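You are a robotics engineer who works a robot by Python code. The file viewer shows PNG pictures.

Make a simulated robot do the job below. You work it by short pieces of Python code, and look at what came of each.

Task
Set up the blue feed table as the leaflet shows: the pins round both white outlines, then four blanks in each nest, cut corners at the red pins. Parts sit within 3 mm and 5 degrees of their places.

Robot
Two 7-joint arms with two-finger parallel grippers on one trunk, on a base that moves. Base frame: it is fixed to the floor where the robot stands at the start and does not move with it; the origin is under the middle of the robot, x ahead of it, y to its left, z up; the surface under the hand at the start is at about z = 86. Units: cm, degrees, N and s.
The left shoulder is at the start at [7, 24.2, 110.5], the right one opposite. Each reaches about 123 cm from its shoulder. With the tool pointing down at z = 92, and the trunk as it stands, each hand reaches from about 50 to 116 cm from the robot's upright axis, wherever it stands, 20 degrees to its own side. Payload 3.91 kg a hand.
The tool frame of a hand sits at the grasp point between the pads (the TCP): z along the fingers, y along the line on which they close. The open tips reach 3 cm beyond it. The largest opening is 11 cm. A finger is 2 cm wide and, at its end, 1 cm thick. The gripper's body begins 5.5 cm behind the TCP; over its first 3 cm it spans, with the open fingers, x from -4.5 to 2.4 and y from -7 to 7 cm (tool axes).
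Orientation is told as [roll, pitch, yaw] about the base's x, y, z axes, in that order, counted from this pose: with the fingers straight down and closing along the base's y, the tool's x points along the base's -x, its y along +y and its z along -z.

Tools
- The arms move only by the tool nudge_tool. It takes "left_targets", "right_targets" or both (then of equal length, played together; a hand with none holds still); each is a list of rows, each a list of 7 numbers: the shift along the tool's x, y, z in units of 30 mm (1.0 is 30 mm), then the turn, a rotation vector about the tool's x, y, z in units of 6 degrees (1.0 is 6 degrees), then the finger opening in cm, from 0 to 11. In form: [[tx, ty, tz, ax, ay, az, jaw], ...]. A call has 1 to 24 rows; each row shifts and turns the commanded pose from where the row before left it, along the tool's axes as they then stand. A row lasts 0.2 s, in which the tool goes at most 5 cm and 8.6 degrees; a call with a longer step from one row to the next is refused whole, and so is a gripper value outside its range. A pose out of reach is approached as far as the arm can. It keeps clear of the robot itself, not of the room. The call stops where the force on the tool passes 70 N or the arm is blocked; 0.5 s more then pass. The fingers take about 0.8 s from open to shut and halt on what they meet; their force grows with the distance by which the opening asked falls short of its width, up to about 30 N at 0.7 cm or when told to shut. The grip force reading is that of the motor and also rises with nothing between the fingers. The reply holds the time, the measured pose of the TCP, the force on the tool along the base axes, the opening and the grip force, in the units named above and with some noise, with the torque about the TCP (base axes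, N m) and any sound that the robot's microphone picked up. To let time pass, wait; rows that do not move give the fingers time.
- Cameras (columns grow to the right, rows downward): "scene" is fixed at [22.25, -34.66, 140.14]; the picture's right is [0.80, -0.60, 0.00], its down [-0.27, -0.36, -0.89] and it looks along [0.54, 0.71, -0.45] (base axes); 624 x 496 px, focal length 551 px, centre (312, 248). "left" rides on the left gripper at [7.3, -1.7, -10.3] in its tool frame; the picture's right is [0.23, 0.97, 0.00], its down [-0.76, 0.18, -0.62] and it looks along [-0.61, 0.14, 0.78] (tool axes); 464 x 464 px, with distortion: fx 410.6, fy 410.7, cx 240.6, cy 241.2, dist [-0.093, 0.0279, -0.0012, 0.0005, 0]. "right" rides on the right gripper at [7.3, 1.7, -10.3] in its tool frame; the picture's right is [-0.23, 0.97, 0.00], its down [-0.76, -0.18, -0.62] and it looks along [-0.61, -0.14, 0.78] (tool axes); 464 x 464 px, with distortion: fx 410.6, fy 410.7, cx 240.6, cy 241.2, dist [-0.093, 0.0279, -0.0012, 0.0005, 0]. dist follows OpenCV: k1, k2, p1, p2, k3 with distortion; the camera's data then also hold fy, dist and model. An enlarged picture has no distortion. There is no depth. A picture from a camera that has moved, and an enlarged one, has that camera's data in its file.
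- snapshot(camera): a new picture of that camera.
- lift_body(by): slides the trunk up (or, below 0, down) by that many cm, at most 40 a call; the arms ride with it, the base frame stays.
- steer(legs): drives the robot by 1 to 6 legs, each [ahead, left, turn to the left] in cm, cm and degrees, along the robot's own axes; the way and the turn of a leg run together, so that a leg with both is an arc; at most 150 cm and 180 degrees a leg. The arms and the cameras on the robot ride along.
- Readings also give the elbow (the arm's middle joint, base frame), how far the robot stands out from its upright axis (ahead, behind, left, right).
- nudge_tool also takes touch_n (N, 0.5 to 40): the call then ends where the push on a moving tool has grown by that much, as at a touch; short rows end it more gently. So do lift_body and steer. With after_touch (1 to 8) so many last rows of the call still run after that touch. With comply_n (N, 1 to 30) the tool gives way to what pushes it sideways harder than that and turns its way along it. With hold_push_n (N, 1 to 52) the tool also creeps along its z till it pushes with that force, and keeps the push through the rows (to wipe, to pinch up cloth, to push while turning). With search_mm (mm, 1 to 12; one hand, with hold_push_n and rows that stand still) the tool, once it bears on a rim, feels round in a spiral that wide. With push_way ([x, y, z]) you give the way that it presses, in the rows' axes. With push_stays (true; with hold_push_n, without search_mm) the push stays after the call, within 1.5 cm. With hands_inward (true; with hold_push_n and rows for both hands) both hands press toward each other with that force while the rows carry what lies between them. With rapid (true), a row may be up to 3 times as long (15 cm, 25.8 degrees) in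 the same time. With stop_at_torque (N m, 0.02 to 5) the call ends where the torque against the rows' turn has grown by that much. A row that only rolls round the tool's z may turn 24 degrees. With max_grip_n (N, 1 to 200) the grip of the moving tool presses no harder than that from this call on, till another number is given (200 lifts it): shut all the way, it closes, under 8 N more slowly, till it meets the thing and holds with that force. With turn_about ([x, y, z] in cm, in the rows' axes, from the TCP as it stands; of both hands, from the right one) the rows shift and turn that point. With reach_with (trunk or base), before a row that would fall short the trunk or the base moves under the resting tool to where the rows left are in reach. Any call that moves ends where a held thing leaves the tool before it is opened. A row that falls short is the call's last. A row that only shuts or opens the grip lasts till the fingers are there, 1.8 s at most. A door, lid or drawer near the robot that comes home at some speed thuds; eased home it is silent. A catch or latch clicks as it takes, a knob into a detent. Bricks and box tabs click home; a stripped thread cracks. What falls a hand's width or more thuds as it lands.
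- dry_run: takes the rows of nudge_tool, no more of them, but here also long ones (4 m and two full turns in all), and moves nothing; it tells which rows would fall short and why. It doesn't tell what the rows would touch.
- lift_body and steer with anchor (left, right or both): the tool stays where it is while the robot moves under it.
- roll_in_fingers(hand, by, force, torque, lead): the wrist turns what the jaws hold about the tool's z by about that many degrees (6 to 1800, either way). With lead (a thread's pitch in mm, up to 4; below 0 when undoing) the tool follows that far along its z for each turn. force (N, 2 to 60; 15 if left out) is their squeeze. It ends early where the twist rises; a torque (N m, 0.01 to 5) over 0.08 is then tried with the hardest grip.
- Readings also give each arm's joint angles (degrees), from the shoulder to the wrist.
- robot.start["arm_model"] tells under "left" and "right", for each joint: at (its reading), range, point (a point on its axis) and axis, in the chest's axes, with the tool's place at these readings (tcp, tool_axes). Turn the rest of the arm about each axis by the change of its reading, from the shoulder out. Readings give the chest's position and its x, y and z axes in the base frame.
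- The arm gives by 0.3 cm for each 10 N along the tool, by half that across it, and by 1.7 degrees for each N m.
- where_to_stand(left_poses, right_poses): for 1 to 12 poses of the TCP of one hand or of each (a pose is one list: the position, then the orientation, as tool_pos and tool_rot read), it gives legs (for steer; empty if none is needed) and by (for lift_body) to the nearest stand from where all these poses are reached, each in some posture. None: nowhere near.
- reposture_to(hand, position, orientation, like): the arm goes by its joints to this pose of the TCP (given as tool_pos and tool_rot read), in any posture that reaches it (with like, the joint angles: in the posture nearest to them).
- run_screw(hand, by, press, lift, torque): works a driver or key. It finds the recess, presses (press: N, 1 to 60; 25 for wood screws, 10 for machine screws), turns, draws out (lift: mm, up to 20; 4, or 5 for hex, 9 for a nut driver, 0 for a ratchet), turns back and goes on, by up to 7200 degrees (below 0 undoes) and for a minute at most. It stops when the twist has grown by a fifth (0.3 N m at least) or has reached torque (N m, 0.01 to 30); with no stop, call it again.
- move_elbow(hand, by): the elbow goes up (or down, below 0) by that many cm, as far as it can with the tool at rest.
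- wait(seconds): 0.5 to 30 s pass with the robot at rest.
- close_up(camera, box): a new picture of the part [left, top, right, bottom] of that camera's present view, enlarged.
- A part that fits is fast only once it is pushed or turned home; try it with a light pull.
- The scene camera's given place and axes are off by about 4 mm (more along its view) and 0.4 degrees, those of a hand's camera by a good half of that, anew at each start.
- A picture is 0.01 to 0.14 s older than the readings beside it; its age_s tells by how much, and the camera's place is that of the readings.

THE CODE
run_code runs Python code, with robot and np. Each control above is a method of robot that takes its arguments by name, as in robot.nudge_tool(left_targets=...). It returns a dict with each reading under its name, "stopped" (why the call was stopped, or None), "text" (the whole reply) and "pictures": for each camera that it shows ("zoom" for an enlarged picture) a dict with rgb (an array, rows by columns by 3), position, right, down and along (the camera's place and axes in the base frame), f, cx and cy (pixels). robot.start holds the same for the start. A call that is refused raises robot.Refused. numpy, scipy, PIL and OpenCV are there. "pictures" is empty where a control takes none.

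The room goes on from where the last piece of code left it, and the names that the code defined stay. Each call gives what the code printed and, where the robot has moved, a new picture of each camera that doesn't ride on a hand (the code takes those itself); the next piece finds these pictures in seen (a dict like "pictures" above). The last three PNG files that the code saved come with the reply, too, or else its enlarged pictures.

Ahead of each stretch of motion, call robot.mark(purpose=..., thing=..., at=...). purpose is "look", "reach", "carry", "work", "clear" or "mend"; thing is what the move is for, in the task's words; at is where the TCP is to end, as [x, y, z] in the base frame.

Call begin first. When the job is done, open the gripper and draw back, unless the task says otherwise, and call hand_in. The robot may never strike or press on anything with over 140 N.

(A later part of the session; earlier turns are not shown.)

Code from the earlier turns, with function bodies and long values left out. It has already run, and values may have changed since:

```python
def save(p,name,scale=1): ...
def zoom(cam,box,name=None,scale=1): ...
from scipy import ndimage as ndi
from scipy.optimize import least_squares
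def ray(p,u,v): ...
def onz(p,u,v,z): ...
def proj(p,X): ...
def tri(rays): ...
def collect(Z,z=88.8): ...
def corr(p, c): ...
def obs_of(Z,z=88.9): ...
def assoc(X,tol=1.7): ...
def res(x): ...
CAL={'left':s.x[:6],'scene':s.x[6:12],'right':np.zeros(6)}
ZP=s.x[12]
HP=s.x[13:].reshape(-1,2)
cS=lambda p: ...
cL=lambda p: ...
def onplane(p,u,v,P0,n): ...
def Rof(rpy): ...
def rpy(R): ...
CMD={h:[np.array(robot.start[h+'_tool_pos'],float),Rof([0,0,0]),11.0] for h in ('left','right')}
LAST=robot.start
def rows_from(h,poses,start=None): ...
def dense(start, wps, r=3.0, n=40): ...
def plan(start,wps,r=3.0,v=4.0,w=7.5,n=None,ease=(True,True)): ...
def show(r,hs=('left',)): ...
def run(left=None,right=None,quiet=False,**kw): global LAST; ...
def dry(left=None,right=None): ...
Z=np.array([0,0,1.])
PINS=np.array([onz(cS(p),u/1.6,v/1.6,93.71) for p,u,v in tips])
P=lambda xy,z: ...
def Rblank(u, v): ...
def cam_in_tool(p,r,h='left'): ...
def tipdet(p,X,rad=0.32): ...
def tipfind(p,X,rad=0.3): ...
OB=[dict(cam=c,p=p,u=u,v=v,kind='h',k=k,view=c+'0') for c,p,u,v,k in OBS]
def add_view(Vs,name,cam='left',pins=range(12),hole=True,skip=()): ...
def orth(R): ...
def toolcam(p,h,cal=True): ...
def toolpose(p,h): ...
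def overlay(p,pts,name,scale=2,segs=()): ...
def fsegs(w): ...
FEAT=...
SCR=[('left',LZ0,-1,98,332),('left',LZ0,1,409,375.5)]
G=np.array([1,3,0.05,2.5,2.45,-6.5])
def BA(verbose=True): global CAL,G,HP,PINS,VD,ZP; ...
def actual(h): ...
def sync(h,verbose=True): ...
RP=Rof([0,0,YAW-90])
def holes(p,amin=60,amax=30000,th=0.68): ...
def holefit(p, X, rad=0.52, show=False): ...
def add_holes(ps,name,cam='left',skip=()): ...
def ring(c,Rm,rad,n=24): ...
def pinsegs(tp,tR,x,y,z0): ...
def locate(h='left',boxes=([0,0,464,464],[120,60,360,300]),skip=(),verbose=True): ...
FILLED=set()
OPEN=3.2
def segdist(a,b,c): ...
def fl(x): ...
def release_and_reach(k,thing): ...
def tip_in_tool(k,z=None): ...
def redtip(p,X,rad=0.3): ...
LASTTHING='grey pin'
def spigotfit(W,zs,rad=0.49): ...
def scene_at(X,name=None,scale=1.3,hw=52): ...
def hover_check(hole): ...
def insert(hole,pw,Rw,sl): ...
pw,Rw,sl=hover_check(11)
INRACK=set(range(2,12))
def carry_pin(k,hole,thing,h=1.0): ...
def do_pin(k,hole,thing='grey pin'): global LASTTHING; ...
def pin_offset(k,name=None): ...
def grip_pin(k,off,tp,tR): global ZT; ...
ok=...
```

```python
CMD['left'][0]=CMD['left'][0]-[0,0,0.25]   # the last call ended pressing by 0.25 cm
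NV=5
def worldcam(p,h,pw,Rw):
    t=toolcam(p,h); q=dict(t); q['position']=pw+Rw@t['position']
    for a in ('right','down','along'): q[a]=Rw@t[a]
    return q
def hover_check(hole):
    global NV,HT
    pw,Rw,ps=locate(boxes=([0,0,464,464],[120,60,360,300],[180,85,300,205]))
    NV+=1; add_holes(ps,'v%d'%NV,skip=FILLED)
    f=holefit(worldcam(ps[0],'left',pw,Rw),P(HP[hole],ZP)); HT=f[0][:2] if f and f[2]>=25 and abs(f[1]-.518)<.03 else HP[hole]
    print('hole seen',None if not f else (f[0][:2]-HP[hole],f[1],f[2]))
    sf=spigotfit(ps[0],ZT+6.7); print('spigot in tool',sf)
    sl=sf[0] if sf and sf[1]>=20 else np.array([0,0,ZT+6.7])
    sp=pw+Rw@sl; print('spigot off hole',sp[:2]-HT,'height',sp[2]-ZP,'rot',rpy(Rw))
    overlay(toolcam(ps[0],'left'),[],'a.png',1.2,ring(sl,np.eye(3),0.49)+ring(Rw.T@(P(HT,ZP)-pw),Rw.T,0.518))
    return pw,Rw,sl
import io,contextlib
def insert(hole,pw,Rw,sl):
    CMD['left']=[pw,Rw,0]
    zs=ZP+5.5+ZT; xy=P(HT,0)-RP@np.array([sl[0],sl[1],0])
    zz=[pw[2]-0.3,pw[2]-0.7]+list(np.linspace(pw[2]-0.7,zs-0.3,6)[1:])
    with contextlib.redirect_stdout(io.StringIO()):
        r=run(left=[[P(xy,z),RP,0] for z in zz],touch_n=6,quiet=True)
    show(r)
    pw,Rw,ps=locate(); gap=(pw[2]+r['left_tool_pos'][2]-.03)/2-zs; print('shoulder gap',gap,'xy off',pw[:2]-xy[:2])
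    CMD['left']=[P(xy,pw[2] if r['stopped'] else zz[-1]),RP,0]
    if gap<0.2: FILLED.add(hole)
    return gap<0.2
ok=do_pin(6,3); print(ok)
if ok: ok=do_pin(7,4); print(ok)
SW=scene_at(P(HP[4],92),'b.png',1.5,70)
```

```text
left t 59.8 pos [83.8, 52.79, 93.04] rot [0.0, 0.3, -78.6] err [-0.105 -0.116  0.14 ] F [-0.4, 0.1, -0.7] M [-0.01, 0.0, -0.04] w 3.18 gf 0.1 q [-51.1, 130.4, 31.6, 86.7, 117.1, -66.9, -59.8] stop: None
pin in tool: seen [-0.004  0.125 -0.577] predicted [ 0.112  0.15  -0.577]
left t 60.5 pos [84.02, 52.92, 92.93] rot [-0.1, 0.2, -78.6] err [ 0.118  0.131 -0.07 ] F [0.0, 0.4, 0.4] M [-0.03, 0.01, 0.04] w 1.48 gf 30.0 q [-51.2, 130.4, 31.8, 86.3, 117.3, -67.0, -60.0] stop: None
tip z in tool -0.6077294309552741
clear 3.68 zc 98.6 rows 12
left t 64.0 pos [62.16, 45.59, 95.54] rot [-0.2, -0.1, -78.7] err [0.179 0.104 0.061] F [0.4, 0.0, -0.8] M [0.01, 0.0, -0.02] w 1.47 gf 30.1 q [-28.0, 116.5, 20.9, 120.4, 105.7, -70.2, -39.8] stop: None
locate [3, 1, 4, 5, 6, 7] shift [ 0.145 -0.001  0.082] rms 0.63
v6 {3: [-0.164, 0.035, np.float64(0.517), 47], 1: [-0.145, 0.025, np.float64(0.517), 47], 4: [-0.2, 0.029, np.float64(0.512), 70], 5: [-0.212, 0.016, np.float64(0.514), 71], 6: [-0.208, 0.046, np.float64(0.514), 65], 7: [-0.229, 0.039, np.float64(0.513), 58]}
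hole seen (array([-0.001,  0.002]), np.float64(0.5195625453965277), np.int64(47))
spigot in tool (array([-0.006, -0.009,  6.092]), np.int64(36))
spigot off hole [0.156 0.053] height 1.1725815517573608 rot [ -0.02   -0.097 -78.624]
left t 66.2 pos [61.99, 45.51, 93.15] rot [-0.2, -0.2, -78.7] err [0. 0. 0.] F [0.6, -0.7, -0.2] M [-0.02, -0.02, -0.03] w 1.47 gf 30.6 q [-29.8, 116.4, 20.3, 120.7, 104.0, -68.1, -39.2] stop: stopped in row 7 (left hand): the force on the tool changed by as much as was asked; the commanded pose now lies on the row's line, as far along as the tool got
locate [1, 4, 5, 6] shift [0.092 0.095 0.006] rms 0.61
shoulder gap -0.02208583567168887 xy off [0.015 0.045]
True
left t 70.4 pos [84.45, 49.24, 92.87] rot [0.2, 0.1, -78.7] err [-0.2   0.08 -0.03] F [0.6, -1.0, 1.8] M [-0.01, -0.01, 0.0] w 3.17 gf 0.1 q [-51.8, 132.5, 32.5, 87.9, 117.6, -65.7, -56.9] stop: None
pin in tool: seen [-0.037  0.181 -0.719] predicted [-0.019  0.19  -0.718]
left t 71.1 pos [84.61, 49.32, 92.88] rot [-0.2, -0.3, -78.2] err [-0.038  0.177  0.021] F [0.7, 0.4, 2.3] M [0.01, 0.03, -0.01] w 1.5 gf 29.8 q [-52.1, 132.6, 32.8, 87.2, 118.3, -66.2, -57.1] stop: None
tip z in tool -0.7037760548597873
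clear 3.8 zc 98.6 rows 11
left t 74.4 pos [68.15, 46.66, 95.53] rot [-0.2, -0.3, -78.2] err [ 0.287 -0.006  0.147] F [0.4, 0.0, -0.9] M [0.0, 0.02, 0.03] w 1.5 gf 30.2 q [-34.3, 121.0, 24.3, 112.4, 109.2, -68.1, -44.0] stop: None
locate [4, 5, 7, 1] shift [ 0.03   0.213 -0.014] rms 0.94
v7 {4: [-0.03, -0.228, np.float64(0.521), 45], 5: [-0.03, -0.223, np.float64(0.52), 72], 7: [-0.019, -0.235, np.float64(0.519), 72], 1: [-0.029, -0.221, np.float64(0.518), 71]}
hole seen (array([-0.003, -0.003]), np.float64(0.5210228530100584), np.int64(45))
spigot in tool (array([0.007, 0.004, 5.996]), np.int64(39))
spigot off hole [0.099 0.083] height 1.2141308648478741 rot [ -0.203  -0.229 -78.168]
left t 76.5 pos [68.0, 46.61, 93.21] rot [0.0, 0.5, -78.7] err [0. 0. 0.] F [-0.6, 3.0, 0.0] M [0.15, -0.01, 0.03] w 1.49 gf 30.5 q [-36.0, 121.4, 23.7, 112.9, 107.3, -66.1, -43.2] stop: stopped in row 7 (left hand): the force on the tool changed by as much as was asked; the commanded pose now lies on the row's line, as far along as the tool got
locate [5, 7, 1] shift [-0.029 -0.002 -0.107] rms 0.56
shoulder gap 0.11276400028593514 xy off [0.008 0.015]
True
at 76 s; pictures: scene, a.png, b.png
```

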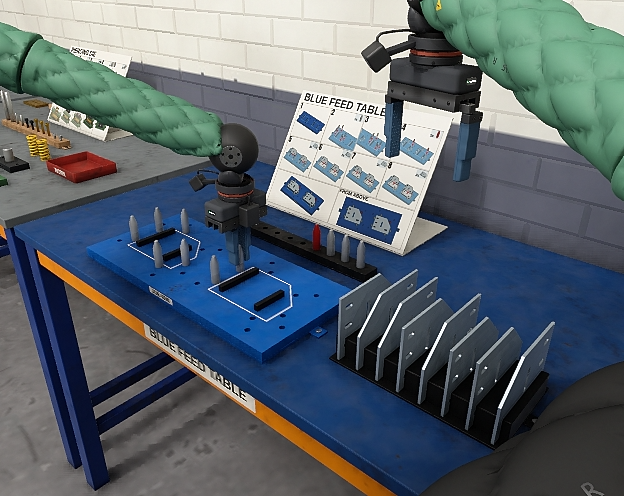

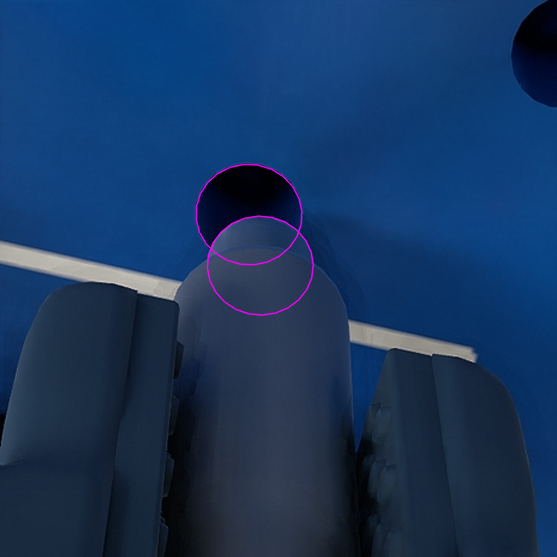

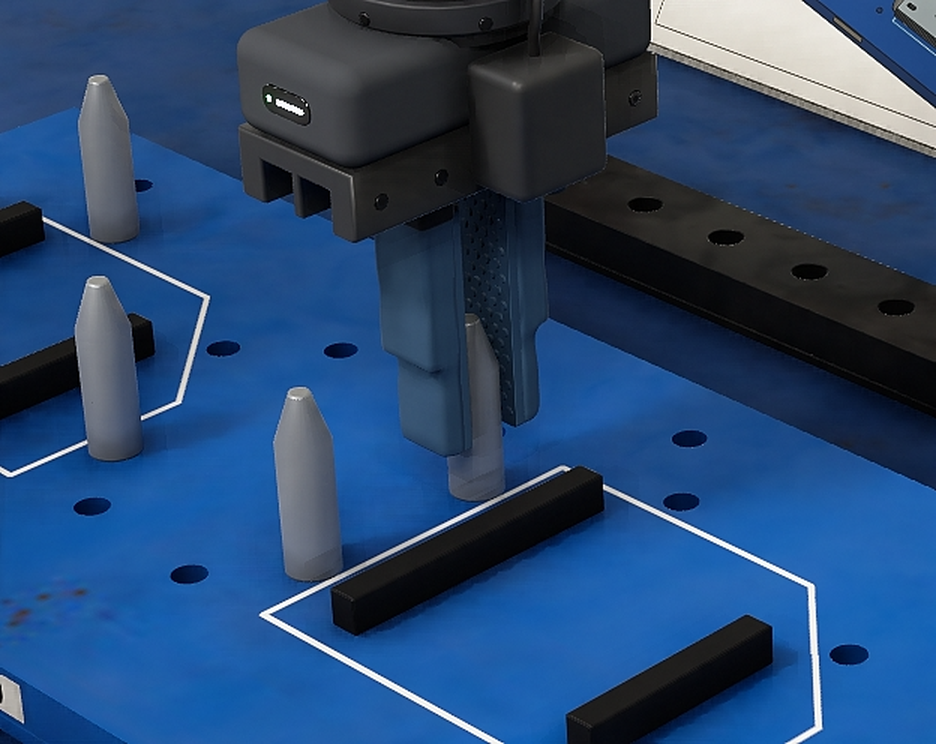

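```python
ok=do_pin(9,0); print(ok)
if ok: ok=do_pin(10,2); print(ok)
SW=scene_at(P(HP[4],92)+[-3,-8,0],'b.png',1.5,70)
```

```text
left t 80.5 pos [86.15, 41.81, 92.87] rot [-0.1, 0.1, -78.7] err [-0.014  0.057 -0.03 ] F [-0.9, -0.3, -0.2] M [0.01, 0.0, 0.01] w 3.18 gf 0.0 q [-53.9, 137.7, 35.1, 88.4, 119.0, -64.7, -51.8] stop: None
pin in tool: seen [ 0.065  0.021 -0.751] predicted [ 0.069  0.088 -0.751]
left t 81.1 pos [86.08, 41.88, 92.85] rot [-0.2, 0.1, -78.7] err [-0.018  0.142  0.024] F [-0.3, 0.5, 0.7] M [0.01, 0.0, 0.04] w 1.51 gf 30.3 q [-53.9, 137.7, 35.1, 88.3, 119.1, -64.8, -52.0] stop: None
tip z in tool -0.7705468033449137
clear 3.75 zc 98.6 rows 13
left t 84.8 pos [61.5, 31.57, 95.24] rot [-0.2, 0.1, -78.7] err [ 0.198  0.092 -0.076] F [0.0, -0.1, -0.8] M [0.02, -0.02, -0.01] w 1.5 gf 29.8 q [-35.4, 130.5, 28.0, 126.0, 109.5, -60.7, -25.7] stop: None
locate [0, 22, 20, 23] shift [-0.     0.028 -0.112] rms 0.56
v8 {22: [0.007, -0.085, np.float64(0.522), 72], 20: [0.099, -0.074, np.float64(0.52), 67], 23: [0.123, -0.094, np.float64(0.517), 66]}
hole seen (array([-0.007, -0.004]), np.float64(0.5209093209227647), np.int64(39))
spigot in tool (array([-0.009, -0.003,  5.929]), np.int64(40))
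spigot off hole [0.09  0.142] height 1.0262044120200358 rot [ -0.086   0.143 -78.654]
left t 86.1 pos [61.5, 31.39, 94.52] rot [-0.1, 0.3, -78.5] err [0. 0. 0.] F [-0.3, 1.5, 0.5] M [0.1, 0.03, -0.01] w 1.5 gf 29.8 q [-36.0, 130.9, 27.9, 126.2, 108.9, -60.1, -25.0] stop: stopped in row 4 (left hand): the force on the tool changed by as much as was asked; the commanded pose now lies on the row's line, as far along as the tool got
locate [22, 20, 23] shift [ 0.062  0.106 -0.049] rms 0.62
shoulder gap 1.4924926405823697 xy off [ 0.035 -0.122]
False
at 86 s; pictures: scene, a.png, b.png
```

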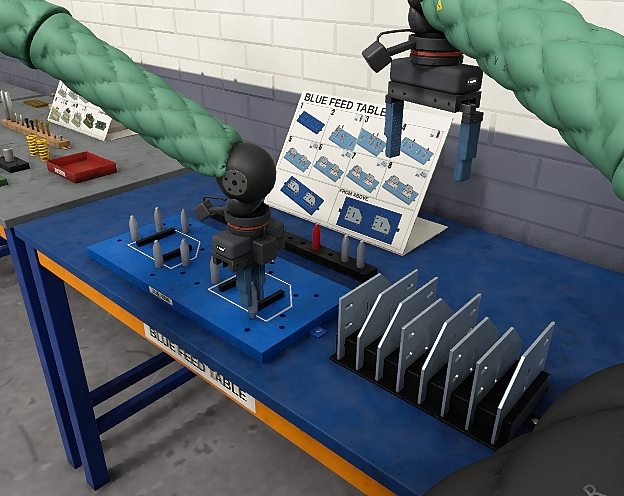

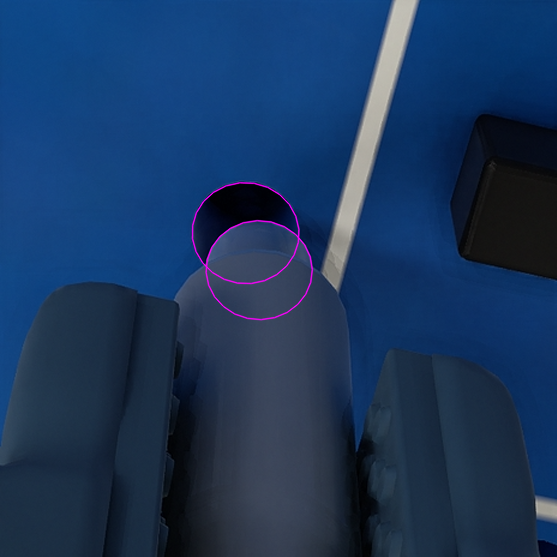

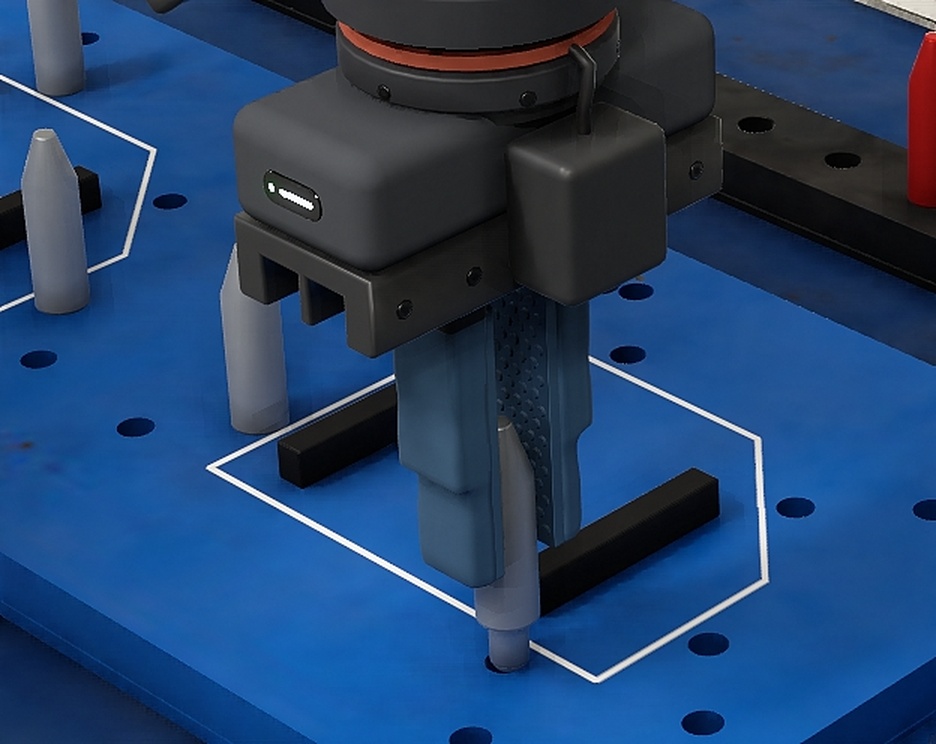

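```python
pw,Rw,sl=hover_check(0); SW=scene_at(P(HP[0],90),None,hw=30); overlay(cS(SW),[],'b.png',1.5,ring(pw+Rw@sl,Rw,0.49))
```

```text
locate [22, 20, 23] shift [ 0.062  0.106 -0.049] rms 0.62
v9 {22: [-0.063, -0.136, np.float64(0.52), 72], 20: [-0.026, -0.133, np.float64(0.519), 67], 23: [-0.01, -0.143, np.float64(0.517), 64]}
hole seen None
spigot in tool (array([-0.007, -0.005,  5.929]), np.int64(39))
spigot off hole [ 0.017 -0.095] height 0.31152457356587604 rot [ -0.01    0.295 -78.554]
at 86 s; pictures: a.png, b.png
```

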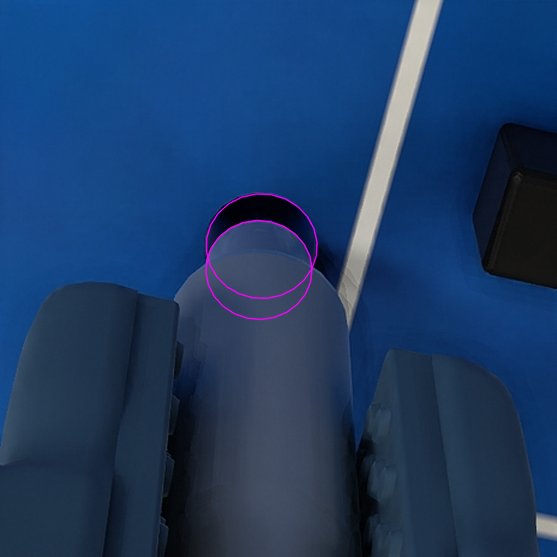

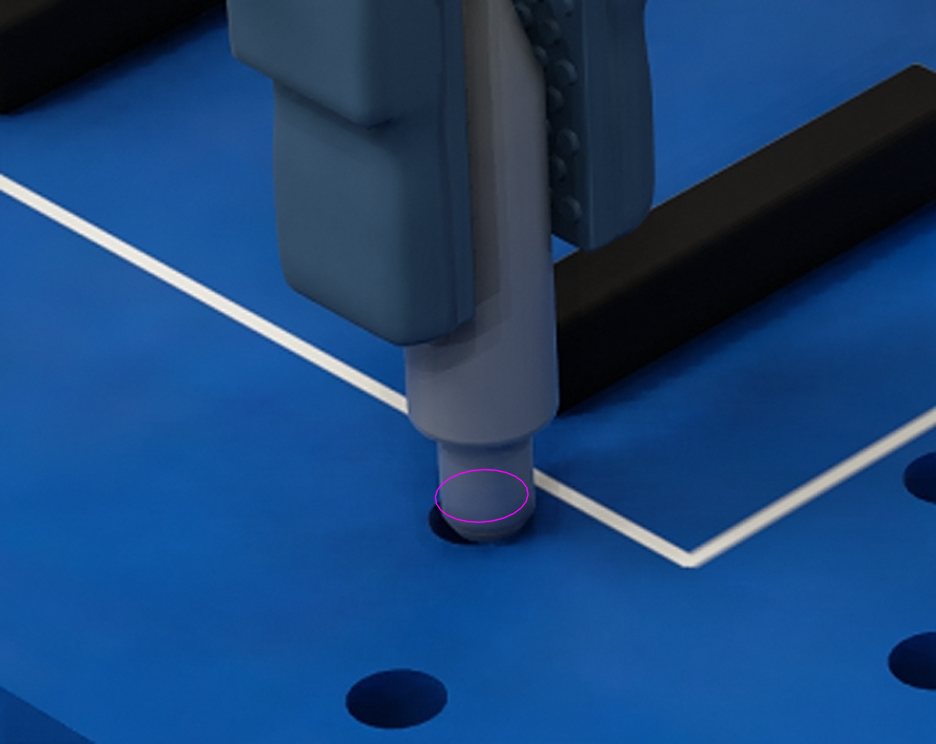

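```python
robot.mark(purpose='mend',thing='grey pin',at=fl(P(HP[0],93.1)))
CMD['left']=[pw,Rw,0]; xy=pw+[-0.03,0.15,0]; zs=ZP+5.5+ZT
zz=[pw[2]+0.08,pw[2]]+list(np.linspace(pw[2],zs-0.25,6)[1:])
with contextlib.redirect_stdout(io.StringIO()):
    r=run(left=[[P(xy,z),Rw,0] for z in zz],touch_n=6,quiet=True)
show(r); pw,Rw,ps=locate(); print('gap',pw[2]-zs,pw[:2]-HP[0])
SW=scene_at(P(HP[0],90),'b.png',hw=30)
```

```text
left t 88.3 pos [61.32, 31.61, 93.1] rot [0.1, -0.2, -78.6] err [0. 0. 0.] F [-0.5, -1.0, -0.5] M [-0.04, 0.08, 0.02] w 1.5 gf 30.5 q [-37.1, 130.6, 27.4, 126.3, 107.5, -58.6, -24.6] stop: stopped in row 7 (left hand): the force on the tool changed by as much as was asked; the commanded pose now lies on the row's line, as far along as the tool got
locate [21, 22, 20, 23] shift [-0.026 -0.038  0.052] rms 0.33
gap 0.044650061127001095 [-0.014  0.102]
at 88 s; pictures: scene, b.png
```

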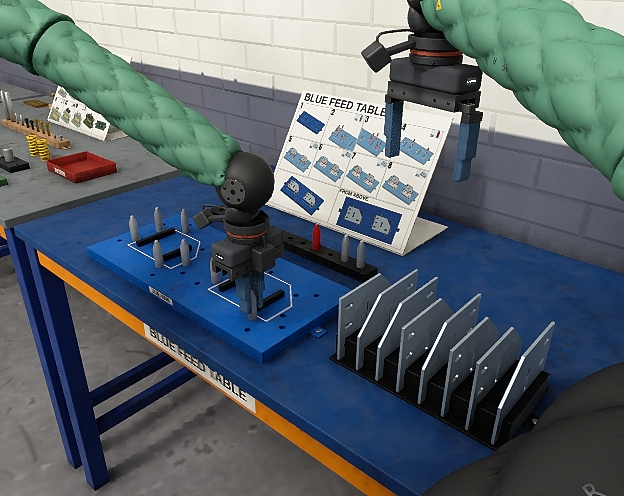

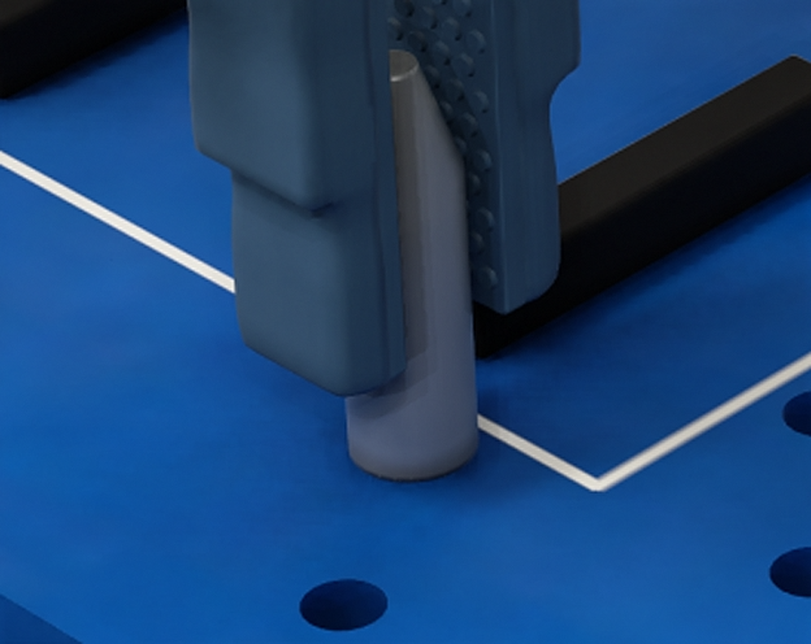

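```python
FILLED.add(0); CMD['left']=[pw,RP,0]
_sf=spigotfit
def spigotfit(W,zs,rad=0.49): return _sf(W,zs+0.1,rad)
def insert(hole,pw,Rw,sl):
    CMD['left']=[pw,Rw,0]
    zs=ZP+5.5+ZT; xy=P(HT,0)-Rw@np.array([sl[0],sl[1],sl[2]]); xy=pw+0.85*(xy-pw)
    zz=[pw[2]-0.3,pw[2]-0.7]+list(np.linspace(pw[2]-0.7,zs-0.3,6)[1:])
    with contextlib.redirect_stdout(io.StringIO()):
        r=run(left=[[P(xy,z),Rw,0] for z in zz],touch_n=6,quiet=True)
    show(r)
    p2,R2,ps=locate(); gap=(p2[2]+r['left_tool_pos'][2]-.03)/2-zs; print('shoulder gap',gap,'xy off',p2[:2]-xy[:2])
    CMD['left']=[P(xy,p2[2] if r['stopped'] else zz[-1]),Rw,0]
    if gap<0.2: FILLED.add(hole)
    return gap<0.2
ok=do_pin(10,2); print(ok)
if ok: ok=do_pin(11,6); print(ok)
SW=scene_at(P(HP[4],92)+[-3,-8,0],'b.png',1.5,70)
```

```text
left t 92.6 pos [86.94, 37.93, 92.98] rot [0.0, -0.3, -78.6] err [ 0.043 -0.085  0.08 ] F [1.3, -0.1, -0.3] M [-0.05, -0.03, 0.02] w 3.19 gf 0.0 q [-54.9, 140.0, 36.7, 88.5, 119.6, -64.3, -49.4] stop: None
pin in tool: seen [ 0.032  0.098 -0.554] predicted [ 0.086  0.028 -0.554]
left t 93.3 pos [86.82, 37.93, 93.12] rot [0.3, 0.1, -78.7] err [-0.157 -0.044  0.097] F [0.1, 0.1, 0.2] M [0.01, 0.04, 0.03] w 1.49 gf 29.6 q [-54.9, 140.2, 36.6, 88.4, 119.4, -64.2, -49.3] stop: None
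tip z in tool -0.5136018709855819
clear 3.63 zc 98.6 rows 12
left t 96.2 pos [65.73, 29.11, 95.32] rot [0.3, 0.0, -78.6] err [-0.033  0.026 -0.253] F [-0.1, 0.7, -0.2] M [-0.01, 0.03, -0.02] w 1.49 gf 30.4 q [-39.4, 135.0, 31.4, 120.9, 112.0, -59.5, -26.4] stop: None
locate [21, 20, 22, 23] shift [ 0.059 -0.015  0.006] rms 0.26
v10 {21: [-0.066, 0.018, np.float64(0.518), 56], 20: [-0.07, 0.018, np.float64(0.52), 72], 22: [-0.061, 0.015, np.float64(0.517), 72], 23: [-0.064, 0.019, np.float64(0.518), 69]}
hole seen None
spigot in tool (array([0.081, 0.007, 6.286]), np.int64(40))
spigot off hole [0.004 0.146] height 0.840195688901062 rot [  0.32    0.078 -78.555]
left t 97.8 pos [65.61, 28.95, 93.34] rot [0.7, 0.0, -78.8] err [-0.13  -0.06   0.367] F [2.6, 1.3, 3.7] M [-0.02, -0.14, 0.0] w 1.49 gf 30.3 q [-42.7, 133.6, 33.4, 121.2, 108.3, -59.8, -24.3] stop: None
locate [21, 20, 22, 23] shift [0.092 0.094 0.032] rms 0.62
shoulder gap 0.049110505122953896 xy off [-0.047 -0.008]
True
left t 101.9 pos [87.66, 34.14, 92.84] rot [-0.1, 0.1, -78.8] err [-0.007 -0.182 -0.06 ] F [-0.5, 0.6, -0.1] M [0.02, 0.01, 0.0] w 3.17 gf 0.0 q [-57.0, 142.0, 39.9, 88.0, 118.7, -65.3, -46.4] stop: None
pin in tool: seen [ 0.146  0.036 -0.71 ] predicted [ 0.151  0.111 -0.71 ]
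left t 102.5 pos [87.68, 34.44, 92.88] rot [-0.2, 0.1, -78.8] err [0.087 0.136 0.012] F [-0.5, -0.4, 0.8] M [0.0, 0.01, -0.04] w 1.5 gf 30.2 q [-57.0, 141.9, 39.9, 87.9, 118.7, -65.4, -46.6] stop: None
tip z in tool -0.7184623504320058
clear 5.99 zc 98.6 rows 11
left t 105.2 pos [72.14, 42.62, 95.29] rot [-0.2, 0.1, -78.8] err [-0.042  0.1   -0.078] F [-0.2, 0.4, -0.4] M [0.01, 0.0, -0.01] w 1.49 gf 30.5 q [-42.1, 125.3, 32.0, 108.7, 110.1, -68.0, -42.0] stop: None
locate [6, 7] shift [ 0.035  0.01  -0.025] rms 0.33
v11 {7: [-0.026, -0.011, np.float64(0.524), 72]}
hole seen (array([-0.006, -0.009]), np.float64(0.5214675972655519), np.int64(38))
spigot in tool (array([-0.111,  0.005,  6.082]), np.int64(38))
spigot off hole [-0.02   0.026] height 0.989535364201501 rot [ -0.147   0.098 -78.654]
left t 107.3 pos [72.19, 42.79, 93.16] rot [-0.3, 0.1, -78.8] err [0. 0. 0.] F [-2.2, -0.3, -0.4] M [0.01, 0.09, -0.01] w 1.49 gf 29.7 q [-43.9, 125.6, 31.5, 108.6, 109.3, -66.2, -41.7] stop: stopped in row 7 (left hand): the force on the tool changed by as much as was asked; the commanded pose now lies on the row's line, as far along as the tool got
locate [7] shift [ 0.032  0.064 -0.012] rms 0.41
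shoulder gap 0.05394031193488047 xy off [0.053 0.001]
True
at 107 s; pictures: scene, a.png, b.png
```

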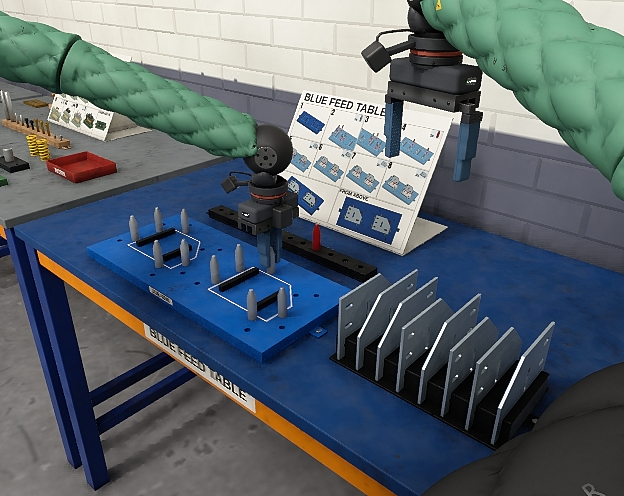

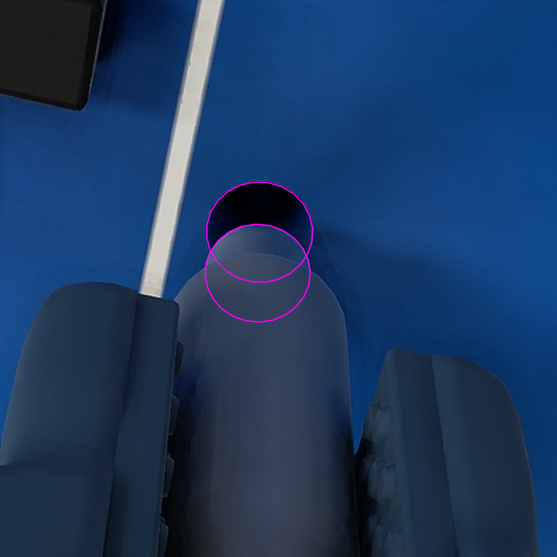

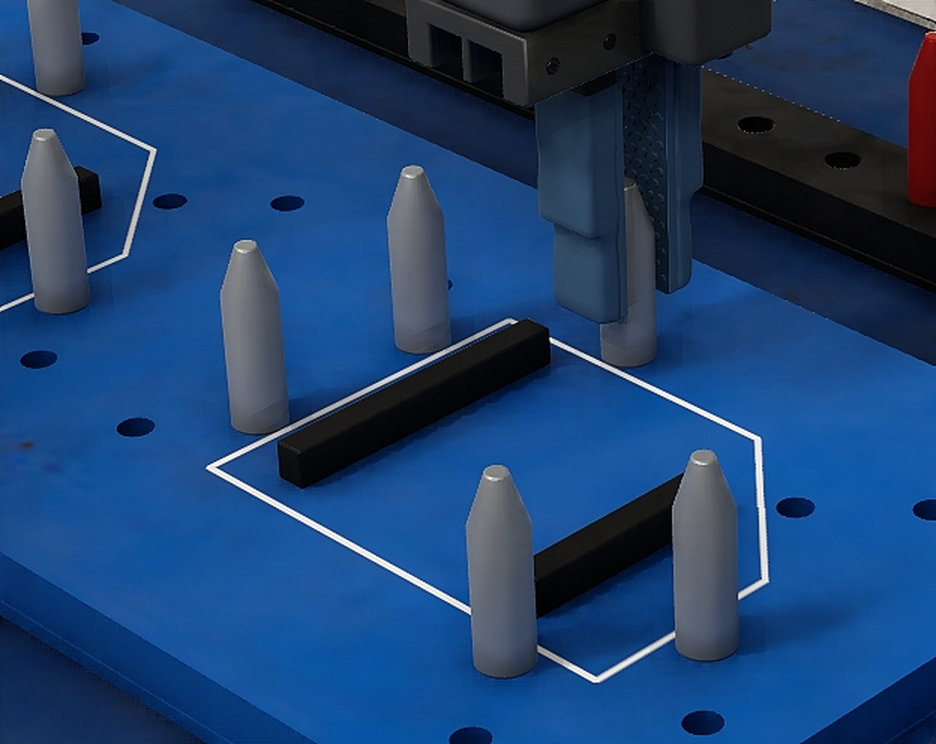

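```python
_po=pin_offset
def pin_offset(k,name=None):
    off,pred,tp,tR=_po(k,name)
    if k in (3,8):
        W=zoom('left',[150,120,330,300]); t=toolcam(W,'left'); im=W['rgb'].astype(float)
        m=((im[...,0]>im[...,2]+15)&(im[...,0]>im[...,1]+20)).astype(float); ys=np.linspace(-1.4,1.4,281); cs=[]
        for z in pred[2]+np.array([2.2,2.8,3.4]):
            uv=proj(t,np.c_[np.full(281,pred[0]),ys,np.full(281,z)])-.5
            g=ndi.map_coordinates(m,[uv[:,1],uv[:,0]],order=1)>0.5
            if g.sum()>100: cs.append(((ys[g].min()+ys[g].max())/2,ys[g].max()-ys[g].min()))
        print('red centre/width',np.array(cs)); off=pred.copy()
        if cs and abs(np.mean(cs,0)[1]-1.62)<0.15: off[1]=np.mean(cs,0)[0]
    return off,pred,tp,tR
ok=do_pin(8,20,'red pin'); print(ok)
SW=scene_at(P(HP[4],92)+[-3,-8,0],'b.png',1.5,70)
```

```text
left t 110.5 pos [85.43, 45.25, 92.75] rot [-0.1, -0.3, -78.7] err [ 0.051 -0.165 -0.15 ] F [-0.6, 0.5, -0.4] M [-0.04, -0.01, 0.02] w 3.18 gf 0.0 q [-54.5, 133.8, 36.8, 87.9, 116.7, -66.8, -53.7] stop: None
pin in tool: seen None predicted [ 0.182  0.014 -0.83 ]
red centre/width [[0.045 1.59 ]
 [0.05  1.6  ]
 [0.065 1.59 ]]
left t 111.2 pos [85.6, 45.56, 92.83] rot [0.1, -0.1, -78.2] err [0.185 0.142 0.083] F [-1.8, -0.2, 1.2] M [-0.03, 0.05, 0.02] w 1.49 gf 29.4 q [-54.3, 133.8, 36.6, 87.9, 116.5, -66.7, -53.2] stop: None
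tip z in tool -0.7464031297509308
clear 6.54 zc 98.6 rows 11
left t 114.4 pos [71.27, 33.22, 95.43] rot [0.2, 0.0, -78.2] err [0.013 0.207 0.089] F [-0.2, -0.1, -1.0] M [0.0, 0.01, -0.01] w 1.49 gf 30.0 q [-43.7, 132.4, 34.5, 112.7, 111.9, -63.8, -32.7] stop: None
locate [21] shift [-0.054 -0.031  0.028] rms 0.34
v12 {}
hole seen None
spigot in tool (array([ 0.059, -0.01 ,  6.054]), np.int64(40))
spigot off hole [0.008 0.207] height 0.9976333930619887 rot [  0.168   0.027 -78.177]
left t 116.5 pos [71.17, 32.92, 93.17] rot [0.0, -0.1, -78.2] err [0. 0. 0.] F [-1.4, -0.2, 0.6] M [-0.05, 0.08, 0.02] w 1.49 gf 30.5 q [-45.5, 132.9, 34.0, 112.8, 110.8, -62.0, -32.0] stop: stopped in row 7 (left hand): the force on the tool changed by as much as was asked; the commanded pose now lies on the row's line, as far along as the tool got
locate [21] shift [-0.066  0.083 -0.062] rms 0.64
shoulder gap 0.08731772671779936 xy off [0.025 0.   ]
True
at 117 s; pictures: scene, a.png, b.png
```

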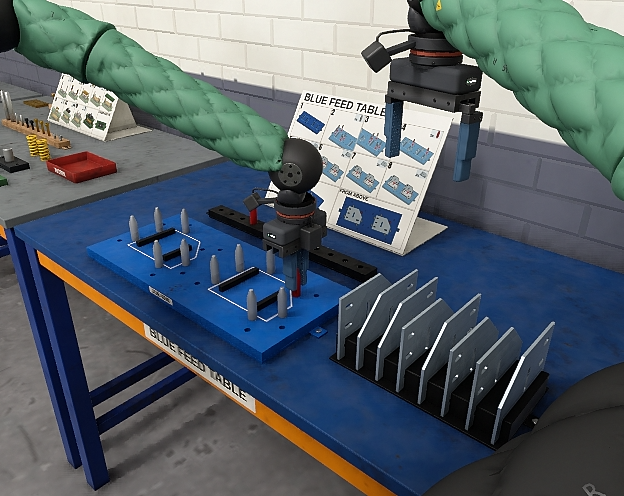

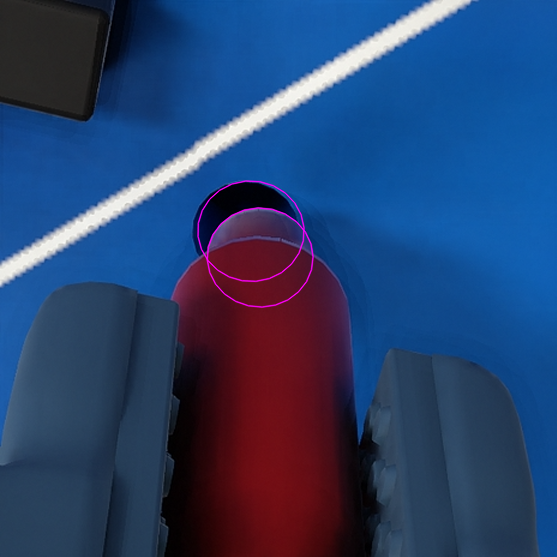

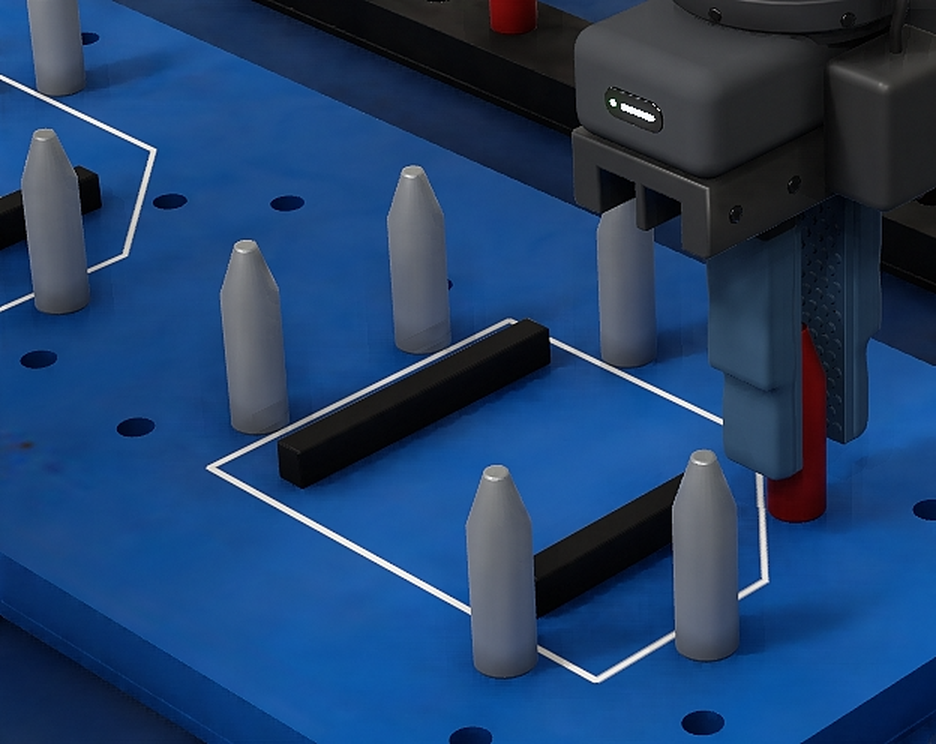

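```python
ok=do_pin(3,12,'red pin'); print(ok)
SW=scene_at(P(HP[12],92)+[-4,5,0],'b.png',1.5,70)
print(LAST['text'])
```

```text
left t 121.5 pos [81.88, 64.0, 93.01] rot [0.2, 0.0, -78.7] err [ 0.222 -0.023  0.11 ] F [-0.4, -0.1, 0.5] M [-0.03, -0.02, -0.02] w 3.16 gf 0.0 q [-50.7, 122.9, 32.2, 81.8, 114.1, -70.7, -68.4] stop: None
pin in tool: seen None predicted [ 0.096 -0.188 -0.613]
red centre/width [[-0.095  1.61 ]
 [-0.085  1.59 ]
 [-0.065  1.57 ]]
left t 122.4 pos [81.82, 64.13, 92.9] rot [0.1, -0.1, -78.7] err [ 0.057  0.084 -0.064] F [-0.1, -0.1, 0.0] M [0.01, -0.04, 0.04] w 1.5 gf 29.9 q [-50.7, 122.9, 32.2, 81.7, 114.2, -70.8, -68.5] stop: None
tip z in tool -0.649602604819421
clear 6.74 zc 98.6 rows 10
left t 124.9 pos [66.08, 58.91, 95.45] rot [0.1, -0.1, -78.7] err [0.008 0.054 0.013] F [-0.1, -0.4, -1.5] M [-0.01, -0.01, -0.03] w 1.49 gf 29.7 q [-29.6, 107.6, 23.8, 107.7, 102.2, -78.5, -54.2] stop: None
locate [12, 5, 1, 10] shift [0.05  0.037 0.101] rms 0.71
v13 {5: [-0.094, 0.045, np.float64(0.516), 72], 1: [-0.015, 0.064, np.float64(0.511), 64], 10: [-0.013, 0.047, np.float64(0.512), 45]}
hole seen (array([-0.016,  0.009]), np.float64(0.5203588450409287), np.int64(43))
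spigot in tool (array([ 0.047, -0.014,  6.15 ]), np.int64(40))
spigot off hole [0.043 0.   ] height 1.0460310486992341 rot [  0.121  -0.065 -78.653]
left t 127.1 pos [66.12, 58.84, 93.12] rot [0.2, -0.1, -78.7] err [0. 0. 0.] F [0.0, 0.7, 0.7] M [0.0, 0.0, 0.02] w 1.49 gf 30.3 q [-31.4, 107.7, 23.2, 107.8, 101.2, -76.2, -54.0] stop: stopped in row 7 (left hand): the force on the tool changed by as much as was asked; the commanded pose now lies on the row's line, as far along as the tool got
locate [10] shift [-0.049  0.021 -0.009] rms 0.25
shoulder gap -0.0416048511702769 xy off [-0.012 -0.058]
True
clock: 127.1
left_tool_pos: [66.12, 58.84, 93.12]
left_tool_rot: [0.2, -0.1, -78.7]
left_wrist_force: [0.0, 0.7, 0.7]
left_moment: [0.0, 0.0, 0.02]
left_grip_width: 1.49
left_finger_force: 30.3
left_joint angles: [-31.4, 107.7, 23.2, 107.8, 101.2, -76.2, -54.0]
left_elbow: [19.33, 75.64, 123.88]
right_tool_pos: [76.86, 11.39, 119.87]
right_tool_rot: [-0.2, 0.0, 0.0]
right_wrist_force: [-0.2, -1.1, 0.3]
right_moment: [0.0, -0.01, -0.01]
right_grip_width: 11.03
right_finger_force: 0.1
right_joint angles: [103.5, 13.7, -76.4, 83.7, -78.6, 107.5, -106.6]
right_elbow: [58.56, -33.51, 123.55]
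left joints allow a turn about the tool's z of: [110.0, -250.0]
trunk travel left (down, up): [-54.9, 39.1]
robot x, y, heading: [0.32, 0.16, 0.0]
stands out: [82.5, 27.0, 85.0, 41.7]
chest position: [1.0, 0.53, 110.4]
chest axes: [[1.0, 0.0, -0.0091], [0.0, 1.0, -0.0044], [0.0091, 0.0044, 0.9999]]
stopped in row 7 (left hand): the force on the tool changed by as much as was asked; the commanded pose now lies on the row's line, as far along as the tool got
at 127 s; pictures: scene, a.png, b.png
```

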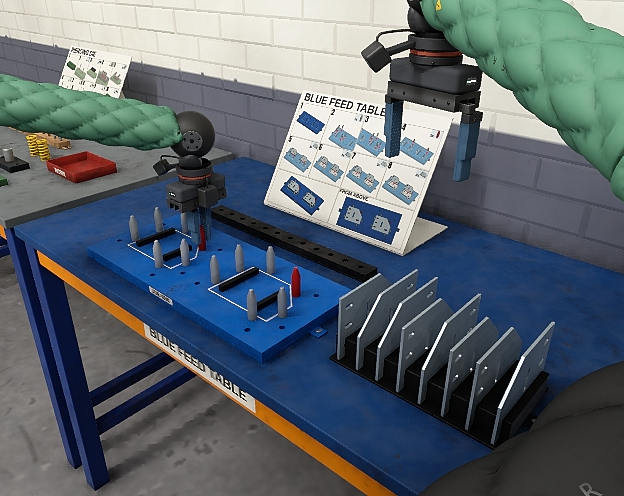

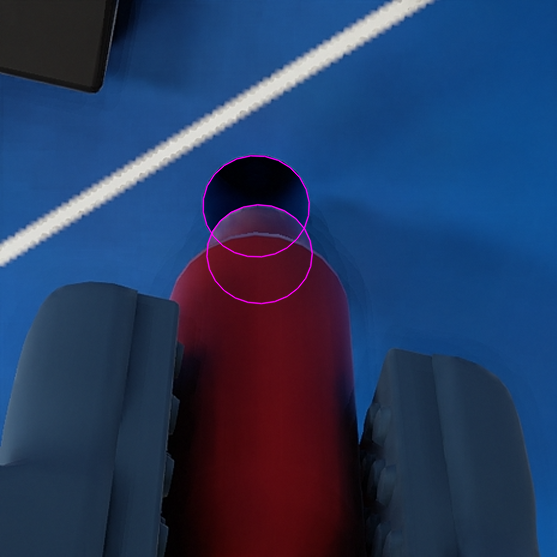

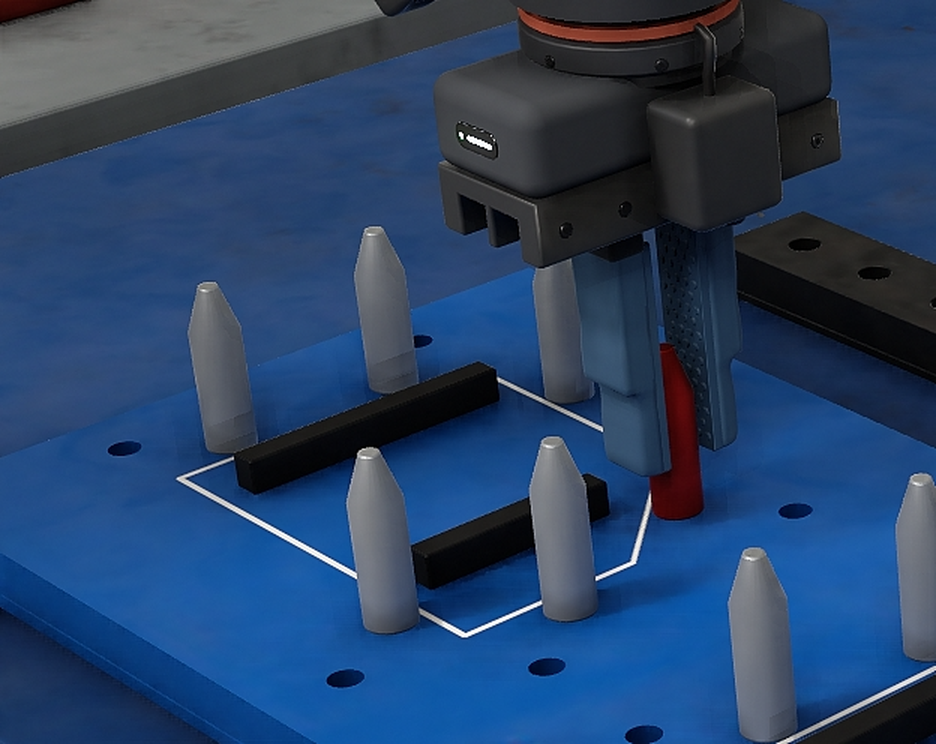

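```python
import inspect
def BA(verbose=True):
    global CAL,ZP,HP,PINS,VD,G
    views=sorted({o['view'] for o in OB if o['cam']!='scene'}); nv=len(views)
    groups={}
    for o in OB: groups.setdefault(id(o['p']),[]).append(o)
    def unpack(x): return {'left':x[:6],'scene':x[6:12],'right':x[12:18]},x[18],x[19],x[20:68].reshape(-1,2),x[68:92].reshape(-1,2),x[92:98],x[98:].reshape(-1,6)
    def res(x):
        c,zp,zt,H,T,g_,D=unpack(x); r=[]
        for g in groups.values():
            o=g[0]; cc=c[o['cam']]+(D[views.index(o['view'])] if o['cam']!='scene' else 0)
            X=np.array([[*H[o['k']],zp] if o['kind']=='h' else [*T[o['k']],zt] for o in g])
            r.append(((proj(corr(o['p'],cc),X)-[[o['u'],o['v']] for o in g])/np.array([[o.get('sig',0.5)] for o in g])).ravel())
        for h,p,w,sx,sy,u,v in FEAT:
            r.append((proj(corr(toolcam(p,h,False),c[h]),[sx*g_[0],sy*(w/2+g_[2]),g_[1]])-[u,v])/(p['f']/400))
        for h,p,sy,u,v in SCR:
            r.append((proj(corr(toolcam(p,h,False),c[h]),[g_[3],sy*g_[4],g_[5]])-[u,v])/1.5)
        r.append((g_-[0.97,2.97,0.05,2.5,2.45,-6.5])/[.04,.05,.08,.1,.5,.15])
        r+=[x[:3]/0.2,x[3:6]/np.radians(0.2),x[6:9]/np.array([.3,.3,.5]),x[9:12]/np.radians(.3),x[12:15]/0.2,x[15:18]/np.radians(0.2),(D[:,:3]/0.08).ravel(),(D[:,3:]/np.radians(0.07)).ravel()]
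        return np.concatenate(r)
    x0=np.r_[CAL['left'],CAL['scene'],CAL['right'],ZP,PINS[0,2],HP.ravel(),PINS[:,:2].ravel(),G,np.concatenate([VD.get(v,np.zeros(6)) for v in views])]
    s=least_squares(res,x0,loss='soft_l1',f_scale=2,x_scale='jac',max_nfev=15)
    CAL,ZP,zt,HP,T,G,D=unpack(s.x); PINS=np.c_[T,np.full(12,zt)]; VD=dict(zip(views,D))
    sd=np.sqrt(np.diag(np.linalg.inv(s.jac.T@s.jac)))
    if verbose:
        for c in CAL: print(c,CAL[c][:3],np.degrees(CAL[c][3:]))
        print('ZP',ZP,'ztip',zt,'G',G,'rms',np.std(s.fun),'max',np.abs(s.fun).max(),'sd',sd[:3],sd[18:22])
    return s
HP0=HP.copy(); s=BA(); print((HP-HP0).T)
LN=[15,16,17,9,11,12]; RN=[3,4,6,0,2,20]
# nest frame from the pins
def nestfit(ids,yaw):
    u=np.array([np.sin(yaw),-np.cos(yaw)]); v=np.array([np.cos(yaw),np.sin(yaw)])
    return np.c_[HP[ids]@u,HP[ids]@v]
d=(HP[RN]-HP[LN]).mean(0); yaw=np.arctan2(d[0],-d[1]); print('pitch',np.linalg.norm(d),np.degrees(yaw))
for ids in (LN,RN):
    q=nestfit(ids,yaw); o=np.array([(q[0,0]+q[1,0])/4+q[4,0]/2-7.5,(q[2,1]+q[3,1])/2-5.5]); print(o,q-o)
Z1=zoom('scene',[325,260,455,363],'a.png',2); Z2=zoom('scene',[440,305,570,408],'b.png',2); Z3=zoom('scene',[325,330,515,481],'c.png',2)
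```

```text
left [ 0.158 -0.089  0.093] [ 0.008  0.137 -0.063]
scene [ 0.805 -0.379  0.1  ] [-0.193  0.175 -0.298]
right [0. 0. 0.] [ 0. -0.  0.]
ZP 88.2874541630908 ztip 93.57472670390625 G [ 0.949  2.972  0.113  2.333  2.537 -6.499] rms 0.40684915432603874 max 2.683829865313785 sd [0.024 0.038 0.083] [0.086 0.087 0.042 0.055]
[[-0.011 -0.003 -0.014 -0.007 -0.009 -0.011 -0.006 -0.007 -0.009 -0.006 -0.004 -0.002 -0.002 -0.003 -0.005 -0.006 -0.003  0.    -0.002 -0.002 -0.008
  -0.013 -0.014 -0.005]
 [-0.011 -0.006 -0.015 -0.004 -0.009 -0.008 -0.009 -0.01  -0.002  0.    -0.001  0.001  0.001 -0.002  0.007  0.006  0.005  0.001 -0.003  0.004 -0.011
  -0.013 -0.012 -0.012]]
pitch 26.374726019760747 11.330368336043868
[-57.881  67.197] [[-0.906  2.499]
 [-0.922  8.49 ]
 [ 4.001 11.92 ]
 [12.703 -0.92 ]
 [15.914  3.   ]
 [13.151  9.149]]
[-31.502  67.2  ] [[-0.917  2.502]
 [-0.915  8.497]
 [ 4.    11.921]
 [12.69  -0.921]
 [15.916  2.978]
 [13.141  9.143]]
at 127 s; pictures: a.png, b.png, c.png
```

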